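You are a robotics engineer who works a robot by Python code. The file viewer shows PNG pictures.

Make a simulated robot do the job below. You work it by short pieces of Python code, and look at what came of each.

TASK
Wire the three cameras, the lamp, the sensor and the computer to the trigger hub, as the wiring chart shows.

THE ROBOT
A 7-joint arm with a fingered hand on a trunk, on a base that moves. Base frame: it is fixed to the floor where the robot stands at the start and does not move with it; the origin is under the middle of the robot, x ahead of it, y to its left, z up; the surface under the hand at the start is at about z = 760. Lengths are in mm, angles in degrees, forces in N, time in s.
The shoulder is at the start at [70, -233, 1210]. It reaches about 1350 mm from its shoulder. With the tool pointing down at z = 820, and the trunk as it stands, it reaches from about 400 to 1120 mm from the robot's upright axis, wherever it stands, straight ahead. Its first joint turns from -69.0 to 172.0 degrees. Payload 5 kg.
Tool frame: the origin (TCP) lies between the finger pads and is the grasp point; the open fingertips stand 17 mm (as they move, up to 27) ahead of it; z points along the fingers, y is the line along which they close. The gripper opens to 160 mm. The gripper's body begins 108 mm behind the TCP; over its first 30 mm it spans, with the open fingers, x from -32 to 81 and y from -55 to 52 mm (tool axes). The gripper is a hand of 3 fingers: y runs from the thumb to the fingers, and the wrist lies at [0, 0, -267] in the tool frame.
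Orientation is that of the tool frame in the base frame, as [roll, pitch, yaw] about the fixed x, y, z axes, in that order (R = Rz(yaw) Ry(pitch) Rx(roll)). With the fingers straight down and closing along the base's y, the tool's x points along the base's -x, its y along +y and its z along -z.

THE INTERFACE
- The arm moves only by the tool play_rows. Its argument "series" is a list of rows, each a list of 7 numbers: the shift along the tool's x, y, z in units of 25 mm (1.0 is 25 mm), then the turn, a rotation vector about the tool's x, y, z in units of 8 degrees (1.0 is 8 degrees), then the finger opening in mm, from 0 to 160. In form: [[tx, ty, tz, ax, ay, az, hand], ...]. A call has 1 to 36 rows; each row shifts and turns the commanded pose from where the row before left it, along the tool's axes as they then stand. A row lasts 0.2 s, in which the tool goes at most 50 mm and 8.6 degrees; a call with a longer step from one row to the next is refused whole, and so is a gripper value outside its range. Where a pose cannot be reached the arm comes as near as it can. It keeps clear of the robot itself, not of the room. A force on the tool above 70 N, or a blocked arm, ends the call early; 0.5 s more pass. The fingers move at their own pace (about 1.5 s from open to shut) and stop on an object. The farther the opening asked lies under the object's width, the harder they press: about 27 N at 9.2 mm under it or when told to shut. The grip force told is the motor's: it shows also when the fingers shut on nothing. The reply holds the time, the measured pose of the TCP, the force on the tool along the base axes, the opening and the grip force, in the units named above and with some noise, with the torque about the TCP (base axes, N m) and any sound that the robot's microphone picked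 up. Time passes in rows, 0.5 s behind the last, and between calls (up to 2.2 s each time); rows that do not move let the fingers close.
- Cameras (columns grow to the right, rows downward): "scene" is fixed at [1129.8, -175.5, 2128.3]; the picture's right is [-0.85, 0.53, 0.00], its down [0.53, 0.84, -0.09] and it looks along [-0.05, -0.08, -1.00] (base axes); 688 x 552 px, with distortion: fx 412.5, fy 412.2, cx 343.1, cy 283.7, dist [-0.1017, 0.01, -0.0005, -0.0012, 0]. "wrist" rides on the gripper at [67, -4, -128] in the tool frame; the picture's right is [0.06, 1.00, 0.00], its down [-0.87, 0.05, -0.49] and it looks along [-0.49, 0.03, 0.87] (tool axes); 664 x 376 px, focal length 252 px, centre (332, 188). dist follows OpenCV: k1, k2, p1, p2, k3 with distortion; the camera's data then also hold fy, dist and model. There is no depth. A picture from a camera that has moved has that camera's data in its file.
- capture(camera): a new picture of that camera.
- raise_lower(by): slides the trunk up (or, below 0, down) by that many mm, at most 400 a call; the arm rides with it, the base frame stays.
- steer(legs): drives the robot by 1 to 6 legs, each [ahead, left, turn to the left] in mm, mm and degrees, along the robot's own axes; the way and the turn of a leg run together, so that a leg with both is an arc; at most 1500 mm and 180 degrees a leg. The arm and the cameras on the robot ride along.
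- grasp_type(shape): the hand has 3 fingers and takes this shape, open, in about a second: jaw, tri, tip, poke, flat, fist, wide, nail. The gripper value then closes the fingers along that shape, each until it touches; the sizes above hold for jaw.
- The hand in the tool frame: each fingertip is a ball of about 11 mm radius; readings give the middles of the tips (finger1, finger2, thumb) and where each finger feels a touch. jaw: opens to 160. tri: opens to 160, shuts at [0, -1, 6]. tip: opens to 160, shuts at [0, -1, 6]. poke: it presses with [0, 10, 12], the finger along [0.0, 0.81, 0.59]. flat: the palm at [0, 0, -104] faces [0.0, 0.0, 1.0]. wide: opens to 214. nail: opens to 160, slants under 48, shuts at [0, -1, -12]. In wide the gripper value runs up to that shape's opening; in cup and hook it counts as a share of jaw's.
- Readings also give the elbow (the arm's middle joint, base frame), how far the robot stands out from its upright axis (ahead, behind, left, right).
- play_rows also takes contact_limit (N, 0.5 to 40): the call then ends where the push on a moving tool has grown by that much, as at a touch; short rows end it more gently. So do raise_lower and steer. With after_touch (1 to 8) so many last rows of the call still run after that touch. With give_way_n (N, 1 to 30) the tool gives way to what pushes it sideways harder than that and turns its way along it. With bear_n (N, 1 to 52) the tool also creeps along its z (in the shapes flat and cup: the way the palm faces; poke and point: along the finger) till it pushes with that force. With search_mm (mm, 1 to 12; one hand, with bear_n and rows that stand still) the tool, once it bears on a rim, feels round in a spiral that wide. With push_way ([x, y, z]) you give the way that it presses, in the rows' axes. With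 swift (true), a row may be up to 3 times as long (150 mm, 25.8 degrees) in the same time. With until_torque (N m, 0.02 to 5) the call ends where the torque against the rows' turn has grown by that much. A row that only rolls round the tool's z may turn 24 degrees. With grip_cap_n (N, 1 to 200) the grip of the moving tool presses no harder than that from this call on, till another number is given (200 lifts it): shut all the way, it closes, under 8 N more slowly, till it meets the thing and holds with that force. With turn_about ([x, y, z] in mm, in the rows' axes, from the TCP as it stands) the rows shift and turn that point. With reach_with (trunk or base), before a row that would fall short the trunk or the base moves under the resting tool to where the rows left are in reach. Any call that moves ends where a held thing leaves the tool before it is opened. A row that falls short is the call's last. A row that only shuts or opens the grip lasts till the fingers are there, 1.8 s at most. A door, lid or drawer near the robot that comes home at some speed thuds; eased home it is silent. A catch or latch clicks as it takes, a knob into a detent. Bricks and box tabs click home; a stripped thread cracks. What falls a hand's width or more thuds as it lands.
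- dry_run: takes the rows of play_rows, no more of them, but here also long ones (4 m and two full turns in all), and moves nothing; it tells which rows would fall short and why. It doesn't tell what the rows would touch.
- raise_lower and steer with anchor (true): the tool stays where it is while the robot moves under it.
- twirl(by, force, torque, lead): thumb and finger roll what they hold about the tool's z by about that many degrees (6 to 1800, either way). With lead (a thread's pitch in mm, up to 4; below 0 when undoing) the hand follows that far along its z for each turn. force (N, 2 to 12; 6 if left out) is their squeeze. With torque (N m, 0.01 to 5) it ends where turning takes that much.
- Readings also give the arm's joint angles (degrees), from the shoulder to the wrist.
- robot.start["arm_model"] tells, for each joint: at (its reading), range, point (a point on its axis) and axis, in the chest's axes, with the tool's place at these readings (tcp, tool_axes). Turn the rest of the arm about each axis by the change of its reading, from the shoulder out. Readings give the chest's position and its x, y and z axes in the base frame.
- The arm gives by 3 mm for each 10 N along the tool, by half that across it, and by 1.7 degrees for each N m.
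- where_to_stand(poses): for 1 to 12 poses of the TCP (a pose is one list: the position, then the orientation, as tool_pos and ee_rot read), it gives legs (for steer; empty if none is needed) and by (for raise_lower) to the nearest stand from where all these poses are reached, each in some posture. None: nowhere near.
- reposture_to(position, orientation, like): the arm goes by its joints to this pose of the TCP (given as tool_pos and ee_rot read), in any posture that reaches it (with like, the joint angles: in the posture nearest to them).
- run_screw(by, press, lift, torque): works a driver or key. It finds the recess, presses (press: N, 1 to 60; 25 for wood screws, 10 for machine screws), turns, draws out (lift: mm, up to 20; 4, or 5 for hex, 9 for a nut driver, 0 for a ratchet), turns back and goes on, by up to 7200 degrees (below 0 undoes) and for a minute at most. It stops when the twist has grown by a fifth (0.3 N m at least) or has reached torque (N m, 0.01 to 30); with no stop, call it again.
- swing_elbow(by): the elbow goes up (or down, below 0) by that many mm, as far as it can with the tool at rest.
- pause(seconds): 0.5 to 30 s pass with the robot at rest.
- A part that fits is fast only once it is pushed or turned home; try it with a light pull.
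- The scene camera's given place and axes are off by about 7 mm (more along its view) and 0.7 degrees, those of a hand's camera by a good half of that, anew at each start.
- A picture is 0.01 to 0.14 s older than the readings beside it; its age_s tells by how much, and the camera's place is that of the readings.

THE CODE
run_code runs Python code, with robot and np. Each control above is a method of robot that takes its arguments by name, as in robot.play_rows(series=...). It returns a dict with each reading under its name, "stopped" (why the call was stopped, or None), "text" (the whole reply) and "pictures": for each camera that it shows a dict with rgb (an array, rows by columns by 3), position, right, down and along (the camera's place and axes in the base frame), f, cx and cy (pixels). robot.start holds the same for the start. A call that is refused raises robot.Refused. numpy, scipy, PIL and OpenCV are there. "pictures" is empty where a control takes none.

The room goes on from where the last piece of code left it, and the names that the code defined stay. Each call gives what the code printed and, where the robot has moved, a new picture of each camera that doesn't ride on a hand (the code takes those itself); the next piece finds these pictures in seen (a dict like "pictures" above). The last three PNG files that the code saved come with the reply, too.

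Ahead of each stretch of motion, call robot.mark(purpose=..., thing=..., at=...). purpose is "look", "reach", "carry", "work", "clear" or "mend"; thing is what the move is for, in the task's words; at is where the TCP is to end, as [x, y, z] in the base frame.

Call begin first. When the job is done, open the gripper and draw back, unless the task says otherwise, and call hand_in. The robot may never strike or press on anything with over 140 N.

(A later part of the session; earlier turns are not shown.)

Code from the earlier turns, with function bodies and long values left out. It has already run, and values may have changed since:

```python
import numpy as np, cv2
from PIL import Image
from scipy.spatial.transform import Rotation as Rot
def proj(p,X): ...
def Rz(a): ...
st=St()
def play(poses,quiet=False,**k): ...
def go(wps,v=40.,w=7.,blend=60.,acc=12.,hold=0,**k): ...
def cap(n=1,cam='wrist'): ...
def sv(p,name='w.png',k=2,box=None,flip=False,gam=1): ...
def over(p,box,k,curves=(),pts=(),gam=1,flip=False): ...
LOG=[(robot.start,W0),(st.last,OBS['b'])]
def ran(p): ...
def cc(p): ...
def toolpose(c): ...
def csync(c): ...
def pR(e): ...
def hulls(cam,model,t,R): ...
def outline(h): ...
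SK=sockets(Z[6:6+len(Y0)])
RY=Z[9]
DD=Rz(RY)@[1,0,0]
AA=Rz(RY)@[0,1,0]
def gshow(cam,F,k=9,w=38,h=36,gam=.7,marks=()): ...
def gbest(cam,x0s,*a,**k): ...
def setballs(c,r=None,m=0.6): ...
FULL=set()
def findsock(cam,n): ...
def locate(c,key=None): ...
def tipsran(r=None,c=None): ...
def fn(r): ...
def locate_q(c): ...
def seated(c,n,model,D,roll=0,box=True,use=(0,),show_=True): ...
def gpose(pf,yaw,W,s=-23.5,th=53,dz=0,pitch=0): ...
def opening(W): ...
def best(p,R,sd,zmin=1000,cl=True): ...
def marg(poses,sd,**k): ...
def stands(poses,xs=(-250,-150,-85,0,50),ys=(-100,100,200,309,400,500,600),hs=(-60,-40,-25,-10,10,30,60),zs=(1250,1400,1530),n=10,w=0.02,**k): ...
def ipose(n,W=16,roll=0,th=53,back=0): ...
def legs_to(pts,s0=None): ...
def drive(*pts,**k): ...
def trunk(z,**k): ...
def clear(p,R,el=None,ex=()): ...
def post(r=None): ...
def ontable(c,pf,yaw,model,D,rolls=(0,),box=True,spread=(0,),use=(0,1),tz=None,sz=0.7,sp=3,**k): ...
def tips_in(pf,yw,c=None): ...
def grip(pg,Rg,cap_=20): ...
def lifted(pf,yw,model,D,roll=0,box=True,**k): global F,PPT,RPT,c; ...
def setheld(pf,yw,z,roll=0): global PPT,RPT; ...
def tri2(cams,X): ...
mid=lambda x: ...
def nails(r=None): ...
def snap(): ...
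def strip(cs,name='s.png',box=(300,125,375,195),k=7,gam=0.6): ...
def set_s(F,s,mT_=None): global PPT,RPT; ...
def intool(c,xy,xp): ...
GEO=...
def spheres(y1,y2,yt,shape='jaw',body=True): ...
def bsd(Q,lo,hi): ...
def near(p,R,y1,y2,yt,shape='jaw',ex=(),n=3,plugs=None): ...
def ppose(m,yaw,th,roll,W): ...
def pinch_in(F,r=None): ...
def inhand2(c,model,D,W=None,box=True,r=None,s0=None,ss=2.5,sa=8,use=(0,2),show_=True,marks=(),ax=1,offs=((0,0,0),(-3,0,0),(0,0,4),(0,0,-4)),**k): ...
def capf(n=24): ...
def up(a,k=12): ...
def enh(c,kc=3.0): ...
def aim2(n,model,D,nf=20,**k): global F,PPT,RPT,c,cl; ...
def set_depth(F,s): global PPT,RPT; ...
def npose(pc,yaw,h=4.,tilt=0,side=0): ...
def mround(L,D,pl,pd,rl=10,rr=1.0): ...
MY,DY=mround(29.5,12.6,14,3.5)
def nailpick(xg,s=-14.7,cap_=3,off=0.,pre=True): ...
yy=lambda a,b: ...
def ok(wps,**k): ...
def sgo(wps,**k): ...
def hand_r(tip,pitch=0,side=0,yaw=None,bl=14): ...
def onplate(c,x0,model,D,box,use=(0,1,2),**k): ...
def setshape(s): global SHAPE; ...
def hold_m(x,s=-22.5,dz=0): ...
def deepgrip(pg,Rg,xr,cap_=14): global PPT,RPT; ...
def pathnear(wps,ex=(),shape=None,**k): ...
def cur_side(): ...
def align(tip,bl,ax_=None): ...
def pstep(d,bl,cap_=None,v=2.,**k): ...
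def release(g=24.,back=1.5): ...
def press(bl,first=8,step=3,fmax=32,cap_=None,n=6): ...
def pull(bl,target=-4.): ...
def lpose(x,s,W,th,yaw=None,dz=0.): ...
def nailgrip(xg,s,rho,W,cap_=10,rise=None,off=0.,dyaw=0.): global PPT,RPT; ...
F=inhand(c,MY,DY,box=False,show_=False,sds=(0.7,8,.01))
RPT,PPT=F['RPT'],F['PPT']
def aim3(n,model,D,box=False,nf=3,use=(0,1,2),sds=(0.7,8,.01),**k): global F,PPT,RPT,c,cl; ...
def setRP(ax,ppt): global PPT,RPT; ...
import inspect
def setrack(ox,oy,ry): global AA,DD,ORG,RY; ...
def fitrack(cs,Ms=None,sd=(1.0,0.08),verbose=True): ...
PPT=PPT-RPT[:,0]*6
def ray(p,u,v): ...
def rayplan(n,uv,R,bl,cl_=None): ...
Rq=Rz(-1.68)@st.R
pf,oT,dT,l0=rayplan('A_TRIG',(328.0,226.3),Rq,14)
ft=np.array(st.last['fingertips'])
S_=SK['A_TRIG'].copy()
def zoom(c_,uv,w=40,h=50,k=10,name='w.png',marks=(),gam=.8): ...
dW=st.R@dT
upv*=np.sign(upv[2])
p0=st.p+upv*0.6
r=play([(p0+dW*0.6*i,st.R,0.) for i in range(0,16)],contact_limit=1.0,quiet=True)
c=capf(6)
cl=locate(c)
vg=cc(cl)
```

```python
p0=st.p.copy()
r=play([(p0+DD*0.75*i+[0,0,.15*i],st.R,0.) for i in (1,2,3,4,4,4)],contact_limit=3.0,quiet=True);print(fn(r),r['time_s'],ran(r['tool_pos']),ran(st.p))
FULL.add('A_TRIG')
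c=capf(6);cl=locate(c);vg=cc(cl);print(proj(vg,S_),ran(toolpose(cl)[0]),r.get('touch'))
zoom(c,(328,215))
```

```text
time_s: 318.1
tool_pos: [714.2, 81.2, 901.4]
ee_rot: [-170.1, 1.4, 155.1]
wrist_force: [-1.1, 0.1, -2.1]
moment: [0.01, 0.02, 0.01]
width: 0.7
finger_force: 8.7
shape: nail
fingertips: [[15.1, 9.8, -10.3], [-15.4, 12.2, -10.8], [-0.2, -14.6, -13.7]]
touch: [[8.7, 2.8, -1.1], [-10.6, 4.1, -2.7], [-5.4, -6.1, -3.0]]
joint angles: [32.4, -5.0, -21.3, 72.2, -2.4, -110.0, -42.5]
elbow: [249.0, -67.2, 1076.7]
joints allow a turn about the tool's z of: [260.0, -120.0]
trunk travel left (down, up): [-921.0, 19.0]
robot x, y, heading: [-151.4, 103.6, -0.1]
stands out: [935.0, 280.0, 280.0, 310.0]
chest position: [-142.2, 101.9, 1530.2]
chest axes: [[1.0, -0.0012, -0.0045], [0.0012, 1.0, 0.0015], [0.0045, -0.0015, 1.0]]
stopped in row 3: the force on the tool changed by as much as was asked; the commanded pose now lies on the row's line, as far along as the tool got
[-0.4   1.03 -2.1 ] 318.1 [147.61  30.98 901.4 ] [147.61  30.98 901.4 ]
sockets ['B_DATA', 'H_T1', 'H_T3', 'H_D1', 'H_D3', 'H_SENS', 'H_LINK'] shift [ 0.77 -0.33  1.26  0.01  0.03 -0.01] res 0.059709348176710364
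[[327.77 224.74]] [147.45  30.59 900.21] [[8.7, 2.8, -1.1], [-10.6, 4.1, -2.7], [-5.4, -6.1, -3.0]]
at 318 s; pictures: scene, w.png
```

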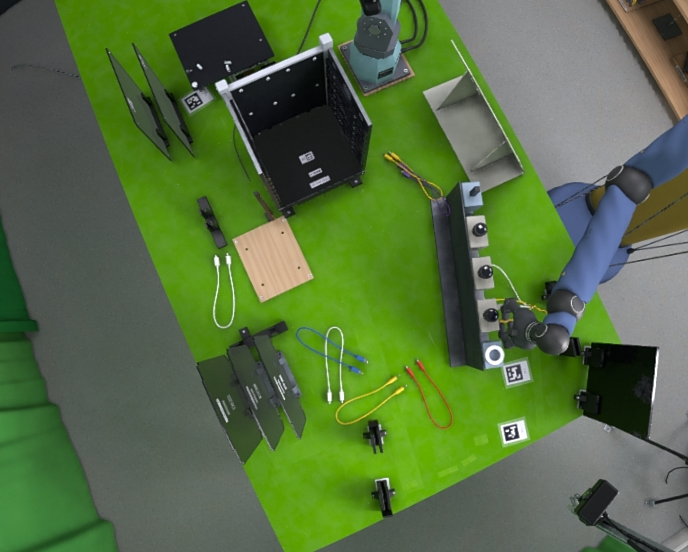

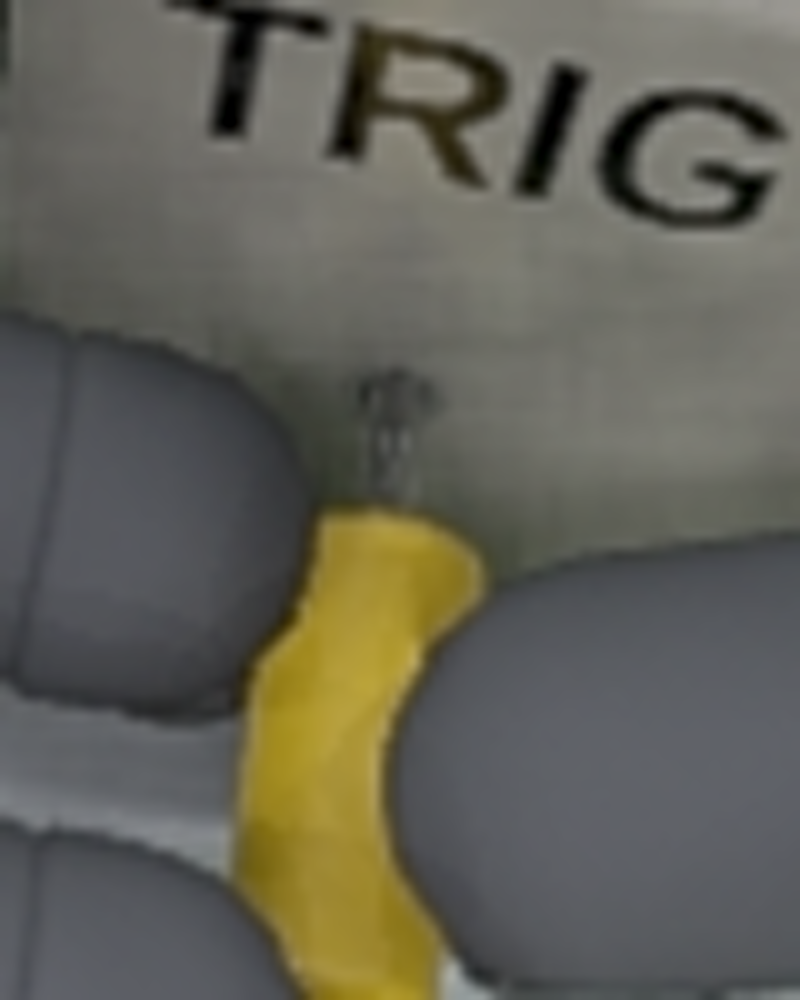

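```python
def fit_at(n,model,D,depth,sd=1.0,nf=10,use=(0,2),box=False):
    global F,c,cl
    c=capf(nf);cl=locate(c);vg=cc(cl);pT,RT=toolpose(cl);setballs(cl)
    def pri(x):
        R=pR(x[3:]);d=D[3]-depth;t=ran(x[:3]+R@[d,0,0])-ran(SK[n])
        return [t[0]/.5,t[1]/sd,t[2]/.5,(x[3]-RY)/5,x[4]/15,(x[5]+10)/.01]
    x0s=[np.r_[SK[n]-pR([RY,pi_,0])@[D[3]-depth,0,0],RY,pi_,-10] for pi_ in(0,-4,-8,-12)]
    F=gbest(vg,x0s,model,D,pri,box=box,use=use);x=F['x'];F.update(RPT=RT.T@pR(x[3:]),PPT=RT.T@(x[:3]-pT))
    print('sc %.0f'%F['sc'],'ypr',x[3:]-[RY,0,0],'sd',F['sd'],'PPT',F['PPT'],F['RPT'][:,0],'tip',ran(x[:3]+pR(x[3:])@[D[3],0,0])-ran(SK[n]))
    return gshow(vg,F,w=34,h=50,k=6)
ims=[fit_at('A_TRIG',MY,DY,d_) for d_ in (1,4)]
Image.fromarray(np.hstack(ims)).save('f.png')
```

```text
sockets ['B_DATA', 'H_T1', 'H_T3', 'H_D1', 'H_D3', 'H_SENS', 'H_LINK'] shift [ 0.77 -0.33  1.25  0.01  0.04 -0.01] res 0.060590275003789884
sc 38 ypr [  0.05  -7.9  -10.  ] sd [0.47 0.22 0.48 0.53 2.06 0.01] PPT [-19.74  -1.4   -3.73] [-0.99 -0.05 -0.11] tip [ 0.05 -2.92  0.07]
sockets ['B_DATA', 'H_T1', 'H_T3', 'H_D1', 'H_D3', 'H_SENS', 'H_LINK'] shift [ 0.77 -0.33  1.25  0.01  0.04 -0.01] res 0.062254091357075936
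sc 39 ypr [  2.56 -17.9  -10.  ] sd [0.23 0.15 0.34 0.41 1.55 0.01] PPT [-21.77  -0.94  -2.4 ] [-0.96 -0.03 -0.28] tip [ 0.92 -4.41  1.11]
at 318 s; pictures: f.png
```

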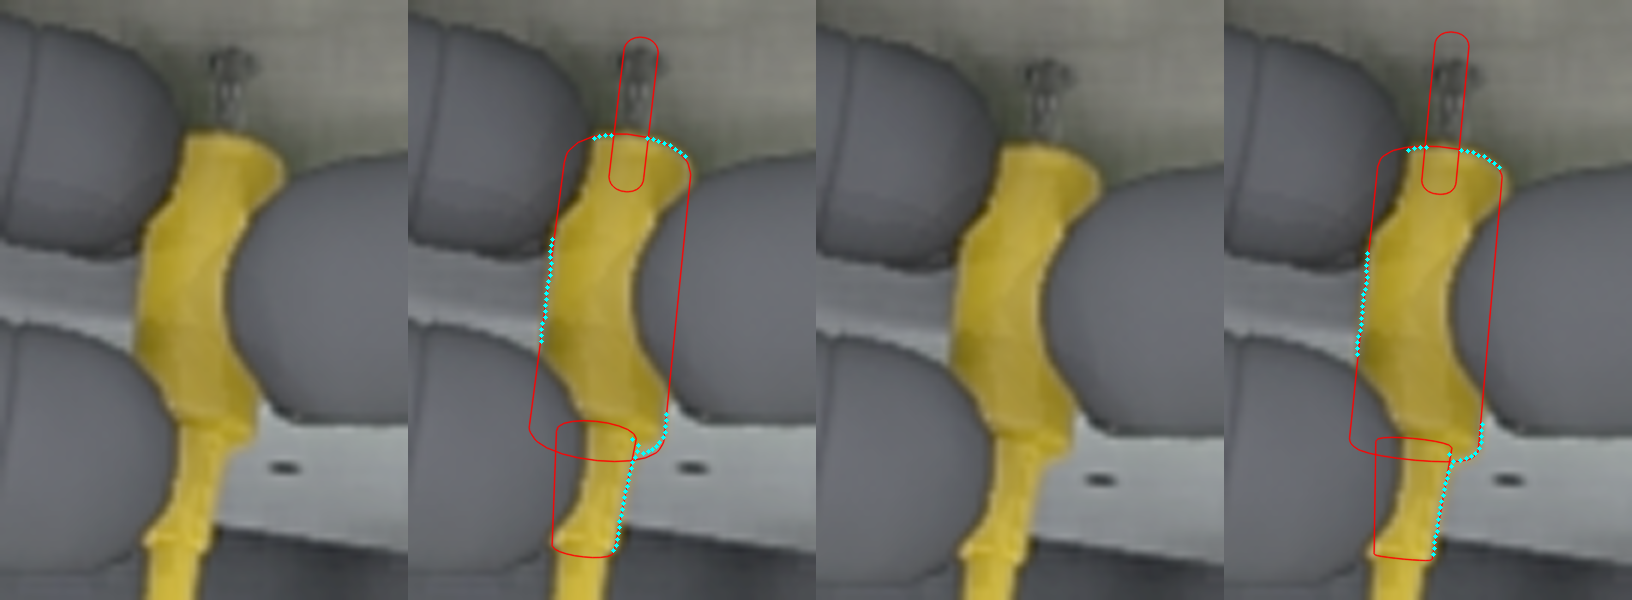

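```python
fit_at('A_TRIG',MY,DY,1);RPT,PPT=F['RPT'],F['PPT'];csync(cl)
def about(p,R,piv,axis,deg):
    Q=Rot.from_rotvec(np.array(axis)*np.radians(deg)).as_matrix();return piv+Q@(p-piv),Q@R
piv=S_+DD*1.5
p1,R1=about(st.p,st.R,piv,AA,4.5)
print(ran(st.p),ran(p1),(R1@RPT)[:,0])
for d_ in(0,3,4.5):print(near(p1+DD*d_,R1,ft[0,1],ft[1,1],ft[2,1],'nail',n=3,plugs=['A_DATA']))
robot.mark(purpose='work',thing='yellow lead plug into CAM A TRIG',at=[float(v) for v in p1+DD*4])
r=go([(p1+[0,0,-.3]+DD*1,R1,None),(p1+DD*4.5,R1,None)],v=1.0,w=1.2,acc=1.,blend=1,hold=2,contact_limit=6.0,quiet=True);print(fn(r),r['time_s'],ran(r['tool_pos']),ran(st.p),r.get('touch'))
im=fit_at('A_TRIG',MY,DY,6,sd=3,nf=6);Image.fromarray(im).save('f.png');print(ran(toolpose(cl)[0]))
```

```text
sockets ['B_DATA', 'H_T1', 'H_T3', 'H_D1', 'H_D3', 'H_SENS', 'H_LINK'] shift [ 0.76 -0.32  1.25  0.01  0.04 -0.01] res 0.06041072066298625
sc 38 ypr [  0.04  -7.82 -10.  ] sd [0.47 0.22 0.48 0.53 2.06 0.01] PPT [-19.73  -1.4   -3.75] [-0.99 -0.05 -0.1 ] tip [ 0.05 -2.91  0.07]
[147.45  30.59 900.22] [147.45  30.99 902.76] [ 0.89 -0.44  0.06]
[(3.9, 'A_DATA', 'th0.75'), (4.6, 'tops', 'f21.5'), (13.7, 'lens240', 'f22.25')]
[(1.6, 'tops', 'f21.5'), (3.8, 'A_DATA', 'th0.75'), (10.8, 'lens240', 'f22.25')]
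[(0.1, 'tops', 'f21.5'), (3.8, 'A_DATA', 'th0.75'), (9.3, 'lens240', 'f22.25')]
time_s: 320.1
tool_pos: [713.8, 78.7, 901.0]
ee_rot: [-170.2, -3.1, 155.3]
wrist_force: [0.7, 1.3, -0.7]
moment: [-0.01, -0.02, 0.02]
width: 0.7
finger_force: 12.6
shape: nail
fingertips: [[15.1, 9.8, -10.3], [-15.4, 12.2, -10.8], [-0.2, -14.6, -13.7]]
touch: [[9.4, 2.8, 0.0], [-10.7, 5.0, -3.1], [-4.8, -7.1, -3.1]]
joint angles: [33.4, -6.7, -17.5, 69.6, -2.8, -112.0, -45.0]
elbow: [258.3, -53.6, 1088.3]
joints allow a turn about the tool's z of: [250.0, -160.0]
trunk travel left (down, up): [-921.0, 19.0]
robot x, y, heading: [-151.3, 103.6, -0.1]
stands out: [952.0, 280.0, 280.0, 312.0]
chest position: [-142.0, 101.9, 1530.3]
chest axes: [[1.0, -0.0012, -0.0047], [0.0012, 1.0, 0.0015], [0.0047, -0.0015, 1.0]]
stopped in row 7: the force on the tool changed by as much as was asked; the commanded pose now lies on the row's line, as far along as the tool got
[ 1.48 -0.05 -0.7 ] 320.1 [145.2   30.22 901.  ] [145.2   30.22 901.  ] [[9.4, 2.8, 0.0], [-10.7, 5.0, -3.1], [-4.8, -7.1, -3.1]]
sockets ['B_DATA', 'H_T3', 'H_D1', 'H_D3', 'H_SENS', 'H_LINK'] shift [ 0.5   0.78  0.79 -0.03 -0.03 -0.03] res 0.1104417795721986
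sc 40 ypr [  3.76 -17.1  -10.  ] sd [0.2  0.14 0.37 0.41 1.47 0.01] PPT [-21.38  -0.8   -3.38] [-0.94 -0.02 -0.35] tip [ 0.7  -5.03  1.58]
[146.62  29.85 901.63]
at 320 s; pictures: scene, f.png
```

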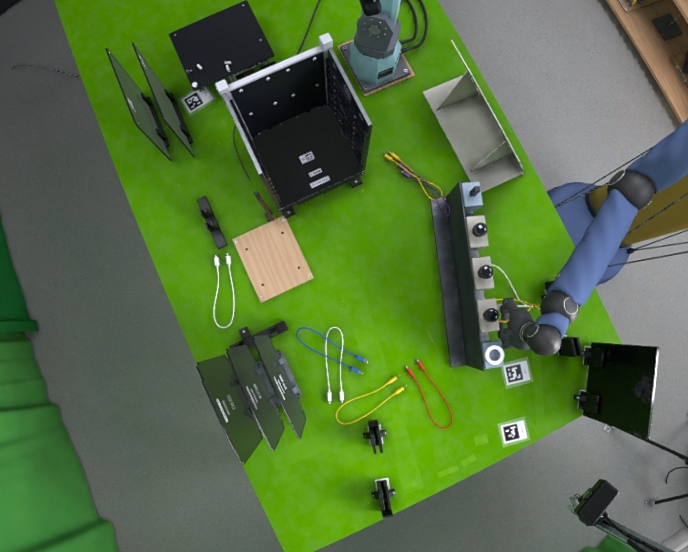

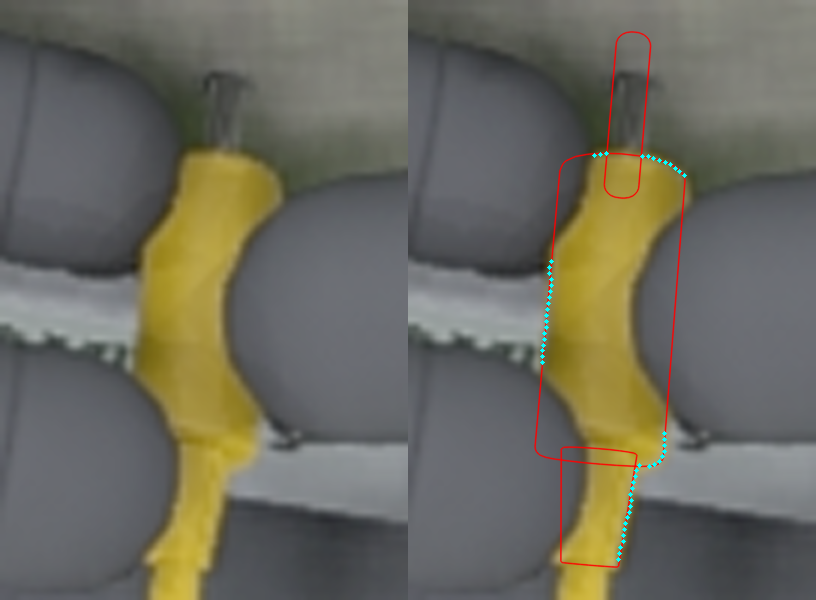

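```python
def nudge(da=0,dn=0,dz=0,v=1.5,hold=3,**k):
    r=go([(st.p+AA*da+DD*dn+[0,0,dz],None,None)],v=v,acc=v,hold=hold,quiet=True,**k)
    global c,cl
    c=capf(4);cl=locate_q(c);print('t',r['time_s'],'F',fn(r).round(1),'gf',r['finger_force'],'tcp',ran(toolpose(cl)[0]).round(1),'cmd',ran(st.p).round(1),r.get('touch'),r.get('heard'));return c
csync(cl);st.p=np.array(st.last['tool_pos'])
c0_=c
nudge(da=1.2,dn=3,dz=0)
Image.fromarray(np.hstack([zoom(x,(328,215),w=30,h=40,k=10,name=None,gam=.6) for x in (c0_,c)])).save('w.png')
```

```text
t 321.4 F [-1.   2.6 -1.8] gf 11.4 tcp [147.7  28.  902.1] cmd [146.4  27.2 901. ] [[9.8, 2.9, -1.5], [-9.3, 4.1, -3.3], [-4.7, -6.8, -2.8]] None
at 321 s; pictures: scene, w.png
```

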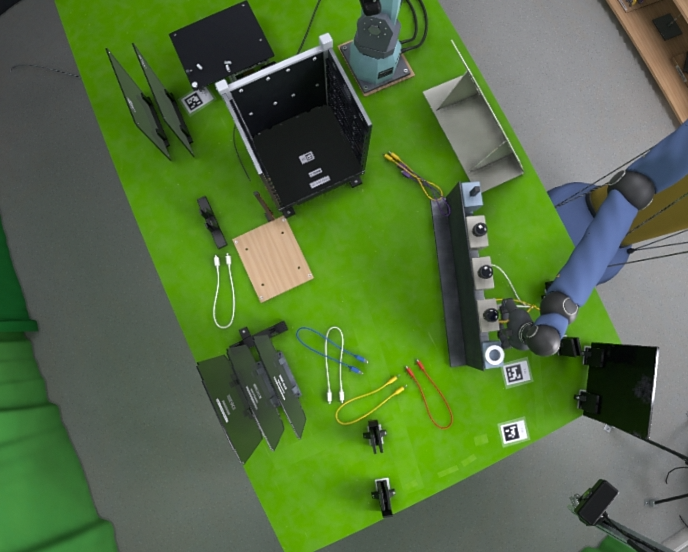

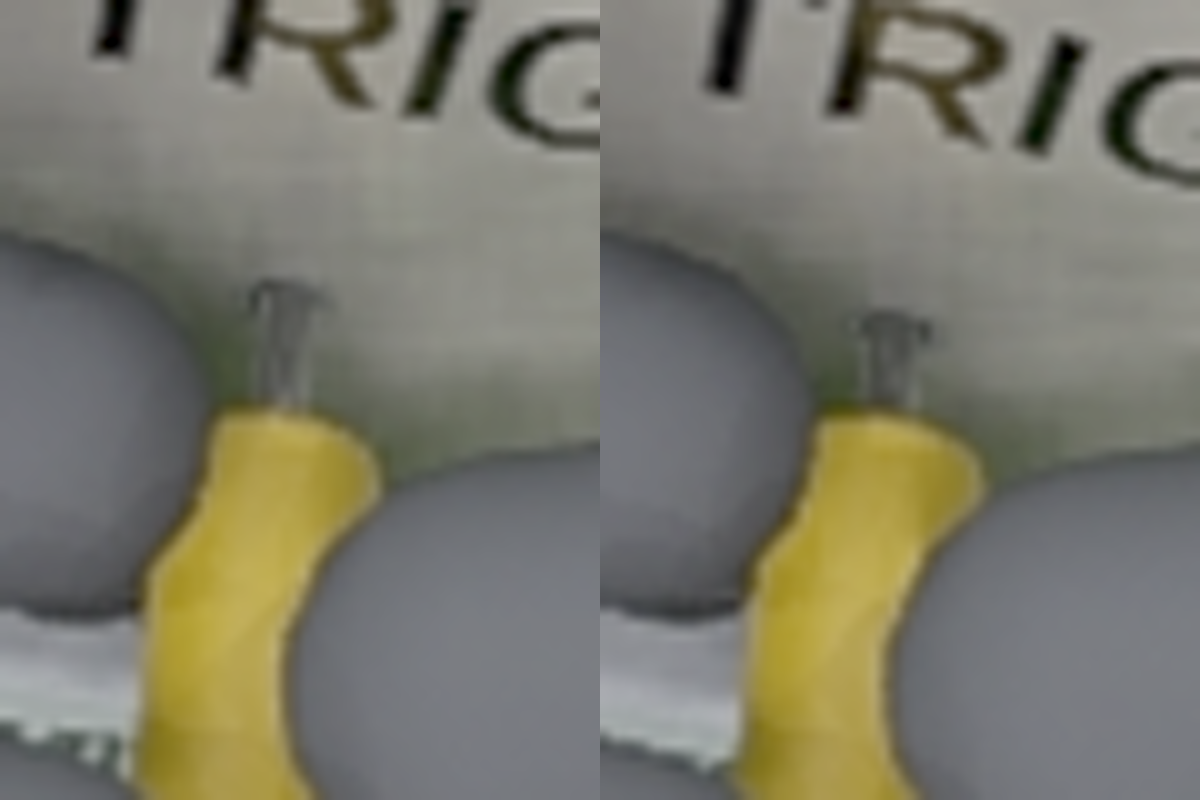

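```python
c0_=c
nudge(da=-0.4,dn=3,dz=-0.6)
print(tipsran(c=cl))
Image.fromarray(np.hstack([zoom(x,(328,215),w=30,h=40,k=10,name=None,gam=.6) for x in (c0_,c)])).save('w.png')
```

```text
t 322.7 F [-1.1  4.1 -1.1] gf 12.0 tcp [147.5  25.7 901.9] cmd [146.   24.2 900.4] [[10.8, 2.6, -0.7], [-10.1, 4.5, -3.0], [-4.7, -7.3, -1.2]] None
[[158.49  40.66 911.17]
 [161.87  10.29 909.64]
 [134.91  25.24 916.35]]
at 323 s; pictures: scene, w.png
```

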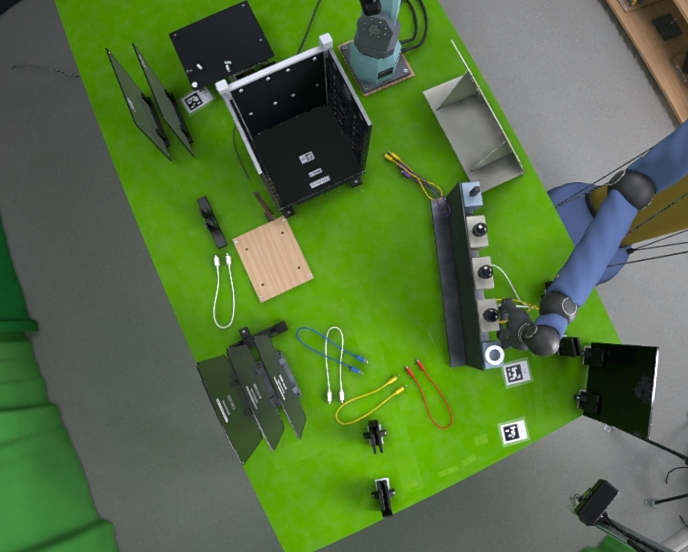

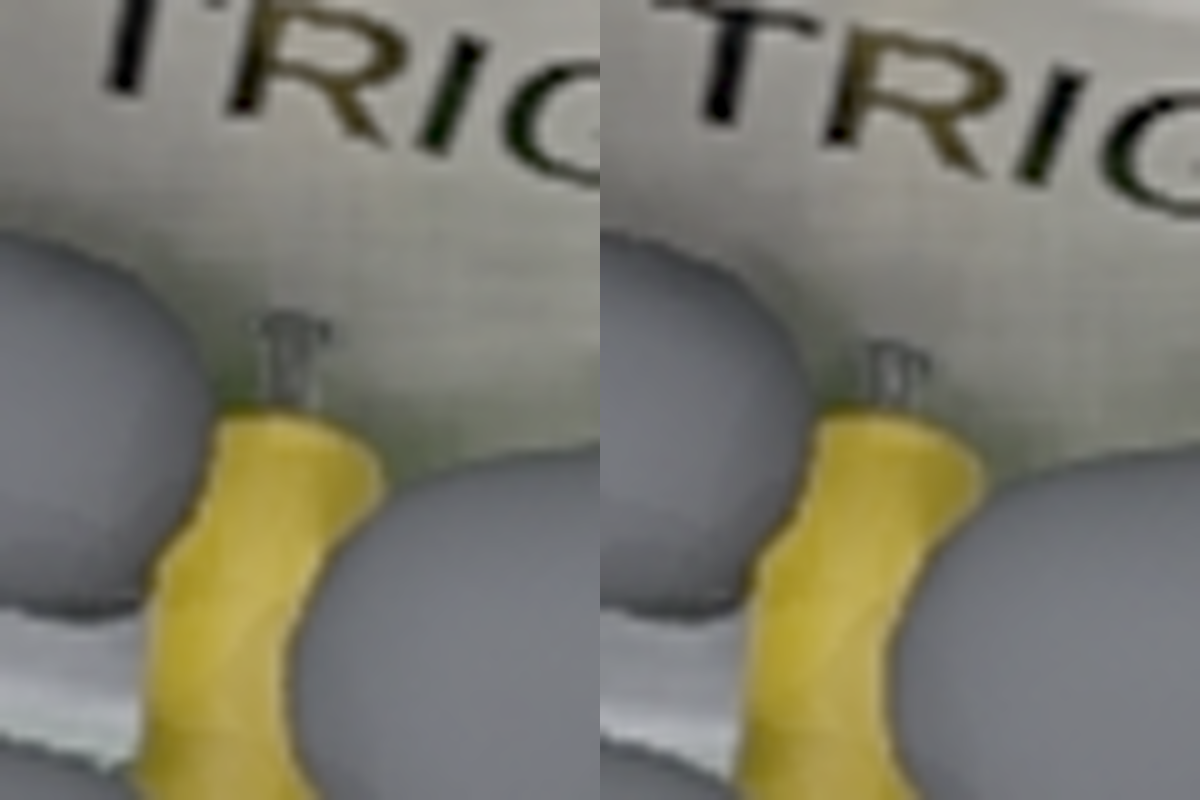

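```python
for r_,_ in LOG:
    if r_.get('shape')=='nail': print(r_['time_s'],r_['width'],r_['fingertips'],r_['finger_force'])
print(GEO)
pT,RT=toolpose(cl);print(ran(pT))
for dy in(0,2,4,6):print(dy,near(pT,RT,10+dy,12+dy,-14.6-dy,'nail',n=3,plugs=['A_DATA']),near(pT-DD*8,RT,10+dy,12+dy,-14.6-dy,'nail',n=2,plugs=['A_DATA']))
```

```text
23.6 42.4 [[14.6, 31.5, -11.2], [-15.0, 31.8, -10.9], [0.4, -33.8, -12.7]] 0.0
161.2 158.2 [[15.7, 90.5, 6.7], [-15.2, 90.3, 6.0], [-0.5, -91.1, 4.9]] 0.0
163.7 117.8 [[14.9, 66.6, 7.5], [-15.8, 66.8, 6.5], [-0.3, -68.1, 6.1]] 0.2
166.6 21.9 [[14.7, 20.7, -11.5], [-16.1, 21.8, -12.0], [0.1, -24.5, -13.0]] 0.1
171.5 1.8 [[14.7, 7.3, -13.1], [-15.0, 11.8, -10.8], [-0.1, -14.3, -13.0]] 5.1
174.2 20.1 [[14.9, 20.4, -12.5], [-14.2, 21.5, -12.2], [0.3, -23.7, -12.9]] 0.2
178.0 7.5 [[14.4, 14.5, -11.7], [-15.4, 12.5, -12.6], [0.2, -16.6, -12.3]] 2.9
179.8 0.0 [[14.9, 7.7, -11.6], [-15.6, 7.7, -12.5], [-0.7, -10.8, -13.1]] 3.0
235.5 2.8 [[14.7, 11.0, -12.0], [-14.3, 11.7, -11.8], [-0.1, -14.7, -12.8]] 9.9
292.2 39.0 [[15.5, 24.1, -12.0], [-15.1, 22.4, -12.2], [-0.5, -30.3, -13.4]] 0.0
301.1 3.0 [[15.6, 10.1, -11.7], [-13.2, 12.6, -12.4], [0.3, -14.8, -12.7]] 10.0
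302.4 3.0 [[15.6, 10.1, -11.7], [-13.2, 12.6, -12.4], [0.3, -14.8, -12.7]] 10.1
312.4 0.4 [[15.6, 9.9, -11.3], [-15.4, 12.2, -10.8], [-0.2, -14.6, -13.7]] 8.3
312.4 0.4 [[15.6, 9.9, -11.3], [-15.4, 12.2, -10.8], [-0.2, -14.6, -13.7]] 8.3
312.4 0.4 [[15.6, 9.9, -11.3], [-15.4, 12.2, -10.8], [-0.2, -14.6, -13.7]] 8.3
{'jaw': {'f': [(21, 6), (41.9, -10.6), (57, -50), (36, -104)], 't': [(-21.5, 5), (-34.3, -16), (-58, -53), (-36, -104)]}, 'nail': {'f': [(31.5, -11.2), (59, -19.6), (74.4, -61.3), (36, -104)], 't': [(-33.8, -12.7), (-58.2, -21.6), (-72.2, -62.2), (-36, -104)]}}
[147.54  25.69 901.89]
0 [(-0.6, 'tops', 'f21.5'), (3.1, 'A_DATA', 'th0.75'), (8.7, 'lens240', 'f22.25')] [(3.5, 'A_DATA', 'th0.75'), (7.3, 'tops', 'f21.75')]
2 [(-0.5, 'tops', 'f21.5'), (2.8, 'A_DATA', 'th0.75'), (8.6, 'lens240', 'f22.25')] [(3.2, 'A_DATA', 'th0.75'), (7.3, 'tops', 'f21.75')]
4 [(-0.5, 'tops', 'f21.5'), (2.1, 'A_DATA', 'th0.5'), (8.4, 'lens240', 'f22.25')] [(2.6, 'A_DATA', 'th0.5'), (7.4, 'tops', 'f21.75')]
6 [(-0.4, 'tops', 'f21.5'), (1.4, 'A_DATA', 'th0.5'), (8.3, 'lens240', 'f22.25')] [(1.8, 'A_DATA', 'th0.5'), (7.4, 'tops', 'f21.75')]
at 323 s; pictures: none, as the robot has not moved
```

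```python
off=st.p-pT  # commanded minus seen
print(ran(st.p)-ran(pT))
Rv=pR([RY+1.0,0,-10])@np.diag([-1,1,-1.])
print(Rot.from_matrix(Rv).as_euler('xyz',degrees=True),Rot.from_matrix(st.R).as_euler('xyz',degrees=True))
pg=S_-DD*(7.2+26.5)+[0,0,-1.0]-Rv@[0,-1.2,-2.3]
print(ran(pg),near(pg,Rv,16.5,16.5,-19.5,'nail',n=3,plugs=['A_DATA']))
robot.mark(purpose='mend',thing='yellow plug in CAM A TRIG: take it farther back',at=[float(v) for v in pg])
p_=st.p-DD*1.6-AA*0.3
r=play([(p_,st.R,0.),(p_,st.R,12.)],quiet=True);print(fn(r),r['fingertips'],r.get('touch'))
c0_=capf(3)
st.p=st.p+(pT-DD*0.2-np.array(p_))*0+0
r=go([(pg+AA*(-1.2)+[0,0,-.5],Rv,12.)],v=4,w=2.5,acc=3,hold=1,quiet=True);print(fn(r),r['fingertips'],r.get('touch'))
im=fit_at('A_TRIG',MY,DY,7,sd=2,nf=8);Image.fromarray(im).save('f.png');print(ran(toolpose(cl)[0]))
Image.fromarray(np.hstack([zoom(x,(328,205),w=36,h=55,k=8,name=None,gam=.6) for x in (c0_,c)])).save('w.png')
```

```text
[-1.54 -1.47 -1.49]
[-170.      0.    154.58] [-170.26   -3.08  155.28]
[148.01  33.71 903.01] [(4.0, 'A_DATA', 'th0.5'), (8.3, 'tops', 'f21.5'), (18.5, 'lens240', 'f22.25')]
[-0.58  0.72 -0.2 ] [[15.0, 16.5, -10.5], [-14.8, 17.4, -10.3], [-0.3, -19.0, -12.8]] None
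[-0.27 -0.58  0.7 ] [[14.6, 17.5, -12.0], [-14.8, 17.4, -10.3], [-0.1, -17.8, -12.3]] None
sockets ['B_DATA', 'H_T1', 'H_T3', 'H_D1', 'H_D3', 'H_SENS', 'H_LINK'] shift [ 1.11  0.05 -0.48  0.    0.02  0.  ] res 0.16603628840474016
sc 77 ypr [  2.12  -9.84 -10.  ] sd [0.3  0.2  0.38 0.32 1.98 0.01] PPT [-27.61  -1.95  -0.71] [-0.98 -0.   -0.17] tip [ 0.12 -7.37  0.9 ]
[148.36  34.03 903.95]
at 325 s; pictures: scene, f.png, w.png
```

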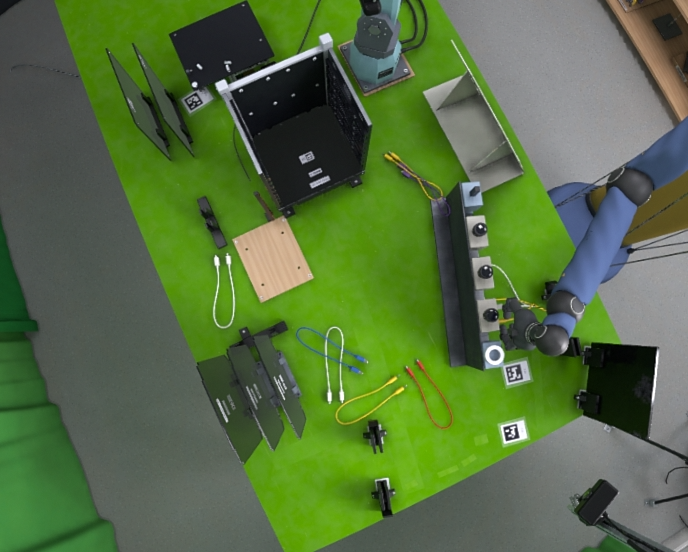

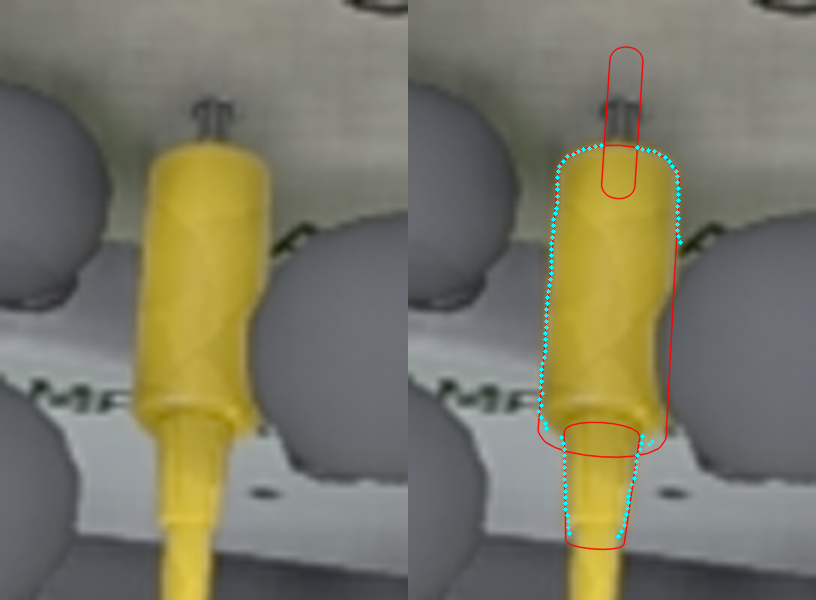

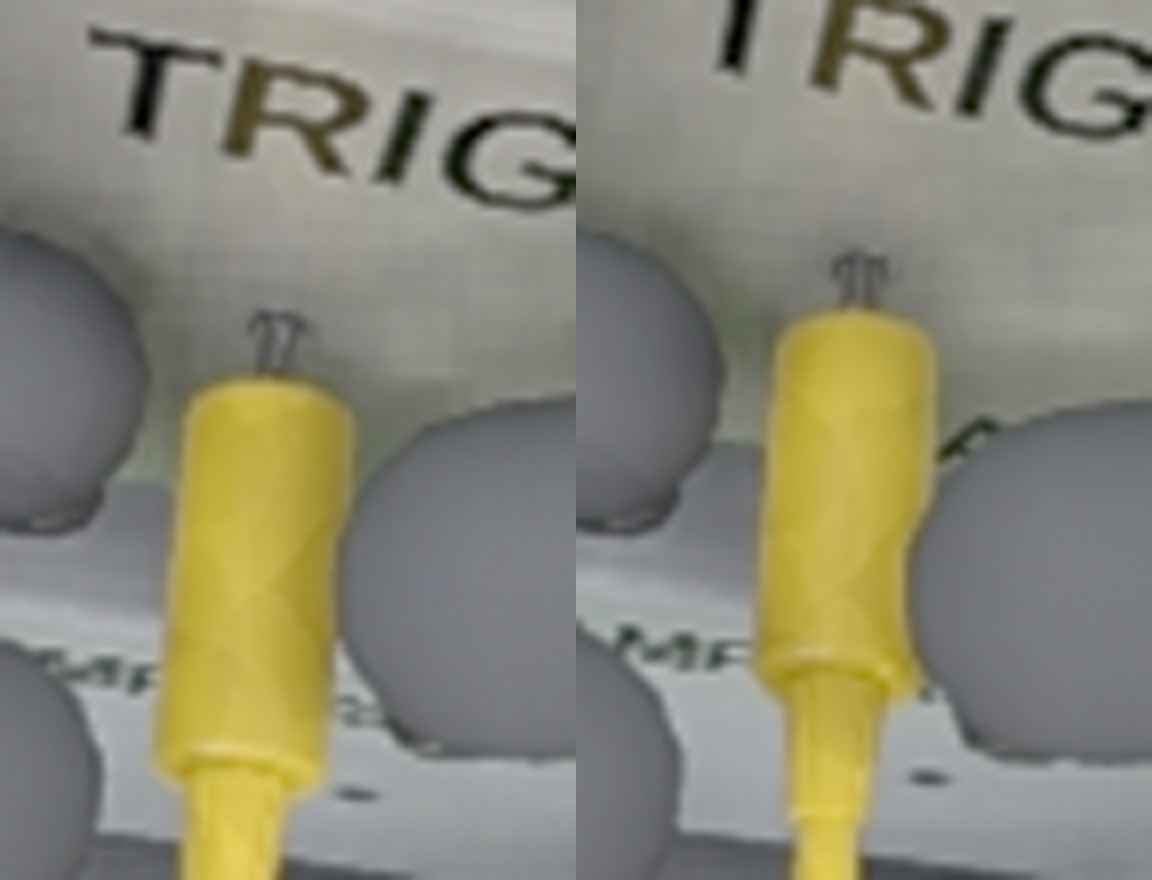

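```python
vg=cc(cl);pT,RT=toolpose(cl)
def ovl(vg,xs,model,uv,w=24,h=50,k=7,gam=.6):
    out=[]
    u0,v0=int(np.clip(uv[0]-w,0,664-2*w)),int(np.clip(uv[1]-h,0,376-2*h));box=(u0,v0,u0+2*w,v0+2*h)
    out.append(over(vg,box,k,gam=gam)[::-1,::-1])
    for x in xs: out.append(over(vg,box,k,[outline(q) for q in hulls(vg,x,model)],gam=gam)[::-1,::-1])
    return np.hstack(out)
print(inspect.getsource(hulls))
xs=[np.r_[S_+[0,0,dz_]-pR([RY+2,pi_,0])@[14-d_,0,0],RY+2,pi_,0] for pi_,d_,dz_ in((-10,7.4,0),(-15,7.4,0),(-20,7.4,0),(-25,7.4,0))]
Image.fromarray(ovl(vg,xs,MY,(330,200))).save('f.png')
```

```text
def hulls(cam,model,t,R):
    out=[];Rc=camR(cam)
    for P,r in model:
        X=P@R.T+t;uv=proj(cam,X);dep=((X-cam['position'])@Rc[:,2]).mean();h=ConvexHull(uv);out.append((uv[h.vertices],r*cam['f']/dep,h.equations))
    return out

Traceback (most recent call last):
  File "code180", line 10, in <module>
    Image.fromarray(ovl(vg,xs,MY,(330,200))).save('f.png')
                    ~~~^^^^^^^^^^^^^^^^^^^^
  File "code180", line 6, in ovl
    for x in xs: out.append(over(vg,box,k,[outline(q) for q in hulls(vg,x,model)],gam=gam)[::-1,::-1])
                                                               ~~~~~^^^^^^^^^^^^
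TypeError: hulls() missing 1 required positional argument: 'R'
at 325 s; pictures: none, as the robot has not moved
```

```python
def ovl(vg,xs,model,uv,w=24,h=50,k=7,gam=.6):
    out=[]
    u0,v0=int(np.clip(uv[0]-w,0,664-2*w)),int(np.clip(uv[1]-h,0,376-2*h));box=(u0,v0,u0+2*w,v0+2*h)
    out.append(over(vg,box,k,gam=gam)[::-1,::-1])
    for x in xs: out.append(over(vg,box,k,[outline(q) for q in hulls(vg,model,x[:3],pR(x[3:]))],gam=gam)[::-1,::-1])
    return np.hstack(out)
Image.fromarray(ovl(vg,xs,MY,(330,200))).save('f.png')
```

```text
at 325 s; pictures: f.png
```

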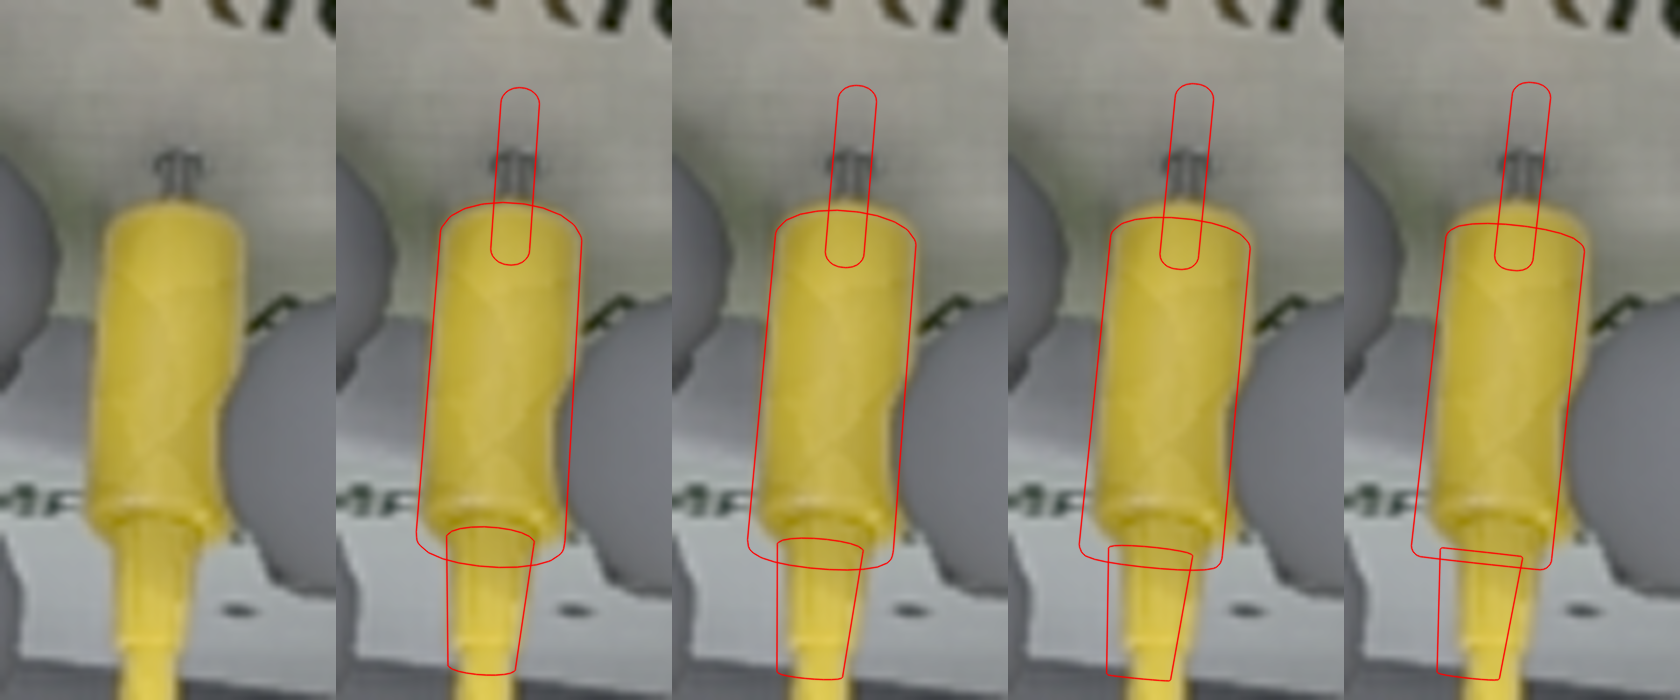

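```python
xs=[np.r_[S_+[0,0,dz_]-pR([RY+2,pi_,0])@[14-d_,0,0],RY+2,pi_,0] for pi_,d_,dz_ in((0,6.5,0),(0,7.5,0),(-3,7.5,0),(-5,8,0))]
Image.fromarray(ovl(vg,xs,MY,(330,200))).save('f.png')
```

```text
at 325 s; pictures: f.png
```

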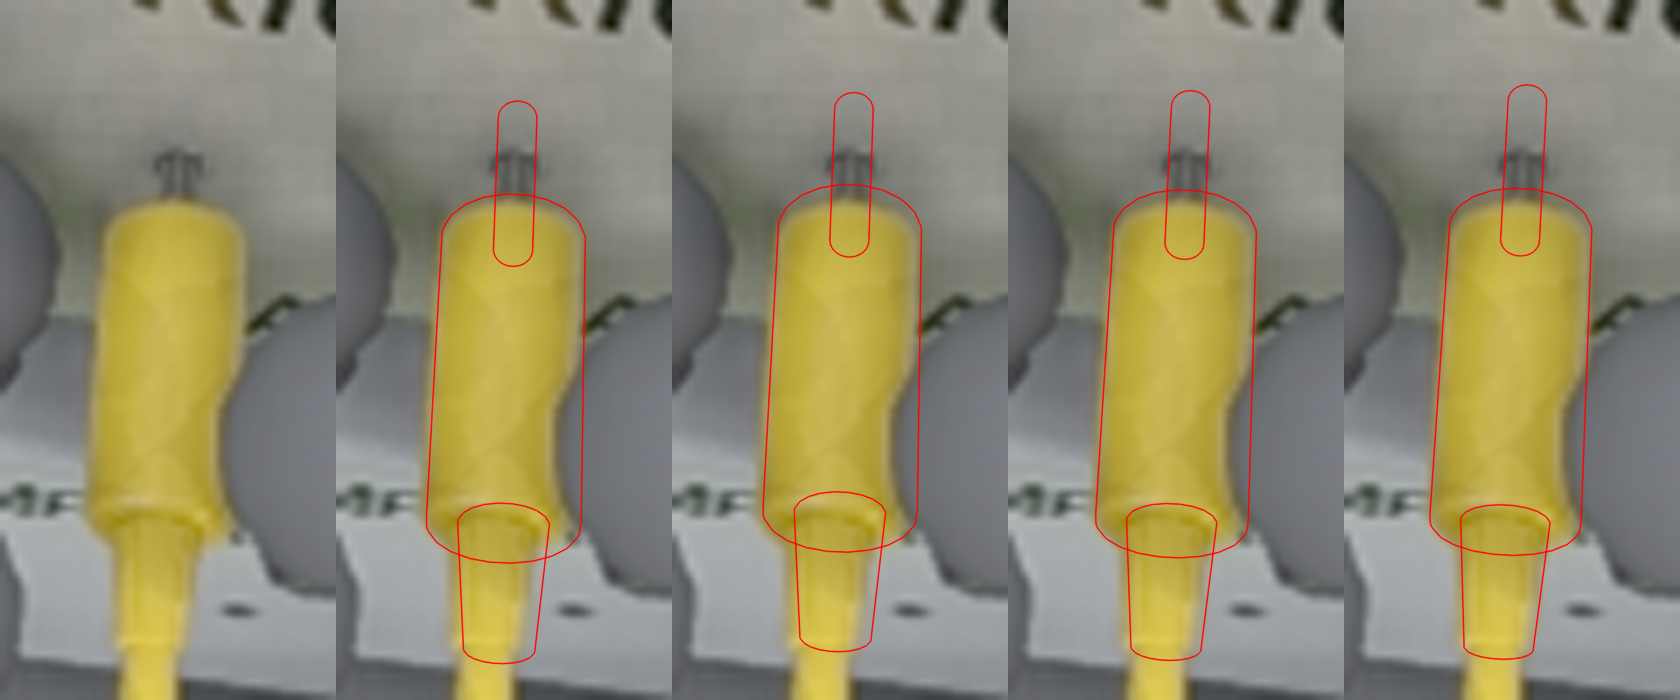

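```python
MY,DY=mround(28.3,12.6,14.7,3.5)
p1,R1=about(st.p,st.R,st.p,AA,-2.5)
p1=p1+st.R[:,2]*1.8-DD*0.4-AA*0.4
robot.mark(purpose='work',thing='yellow plug in CAM A TRIG: press home',at=[float(v) for v in p1+DD*7])
r=play([(p1,R1,12.),(p1,R1,12.),(p1,R1,0.)],grip_cap_n=18,quiet=True);print(fn(r),r['fingertips'],r.get('touch'),r['finger_force'])
c0_=capf(3)
nudge(dn=5,dz=1.5,v=2)
Image.fromarray(np.hstack([zoom(x,(328,205),w=36,h=55,k=8,name=None,gam=.6) for x in (c0_,c)])).save('w.png')
```

```text
time_s: 327.1
tool_pos: [710.2, 83.4, 902.0]
ee_rot: [-169.7, 2.4, 154.3]
wrist_force: [-1.0, 0.2, 2.2]
mean force: [-0.15, 0.19, 0.32]
moment: [0.01, -0.03, -0.02]
width: 0.0
finger_force: 16.8
shape: nail
fingertips: [[15.1, 5.3, -14.4], [-14.9, 4.5, -14.5], [0.1, -7.4, -16.4]]
joint angles: [32.2, -4.6, -22.6, 73.0, -2.1, -110.3, -40.8]
elbow: [248.1, -69.3, 1077.8]
joints allow a turn about the tool's z of: [250.0, -120.0]
trunk travel left (down, up): [-921.0, 19.0]
robot x, y, heading: [-151.3, 103.6, -0.1]
stands out: [930.0, 280.0, 280.0, 310.0]
chest position: [-142.4, 102.0, 1530.3]
chest axes: [[1.0, -0.0011, -0.0044], [0.0011, 1.0, 0.0014], [0.0044, -0.0014, 1.0]]
stopped in row 3: the held thing left the tool; the commanded pose is now the measured one
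[0.1  0.22 0.32] [[15.1, 5.3, -14.4], [-14.9, 4.5, -14.5], [0.1, -7.4, -16.4]] None 16.8
t 328.5 F [0.6 0.9 2. ] gf 17.9 tcp [148.1  29.2 904.5] cmd [147.8  30.5 903.5] None None
at 331 s; pictures: scene, w.png
```

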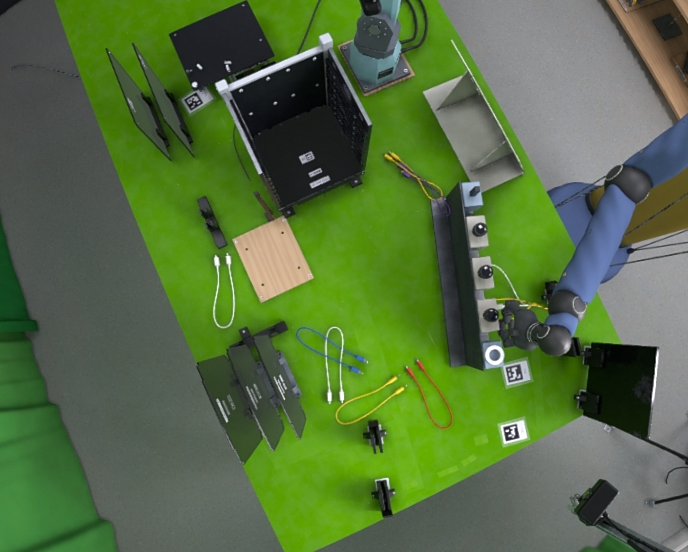

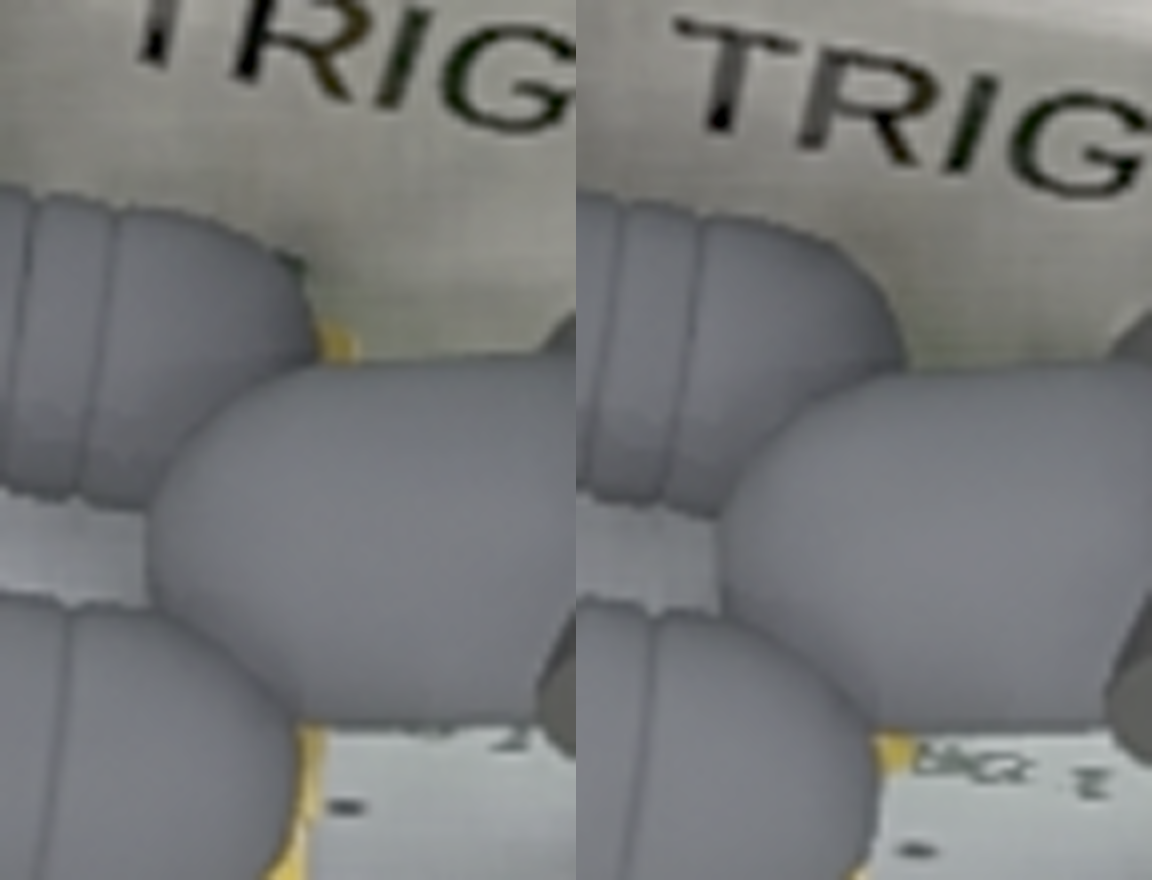

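```python
c=capf(6);sv(c,'w.png',2.5,flip=True);sv(c0_,'w0.png',2,flip=True)
sc_=cap(4,'scene');sv(sc_,'s.png',6,box=(440,240,580,380))
```

```text
at 339 s; pictures: w.png, w0.png, s.png
```

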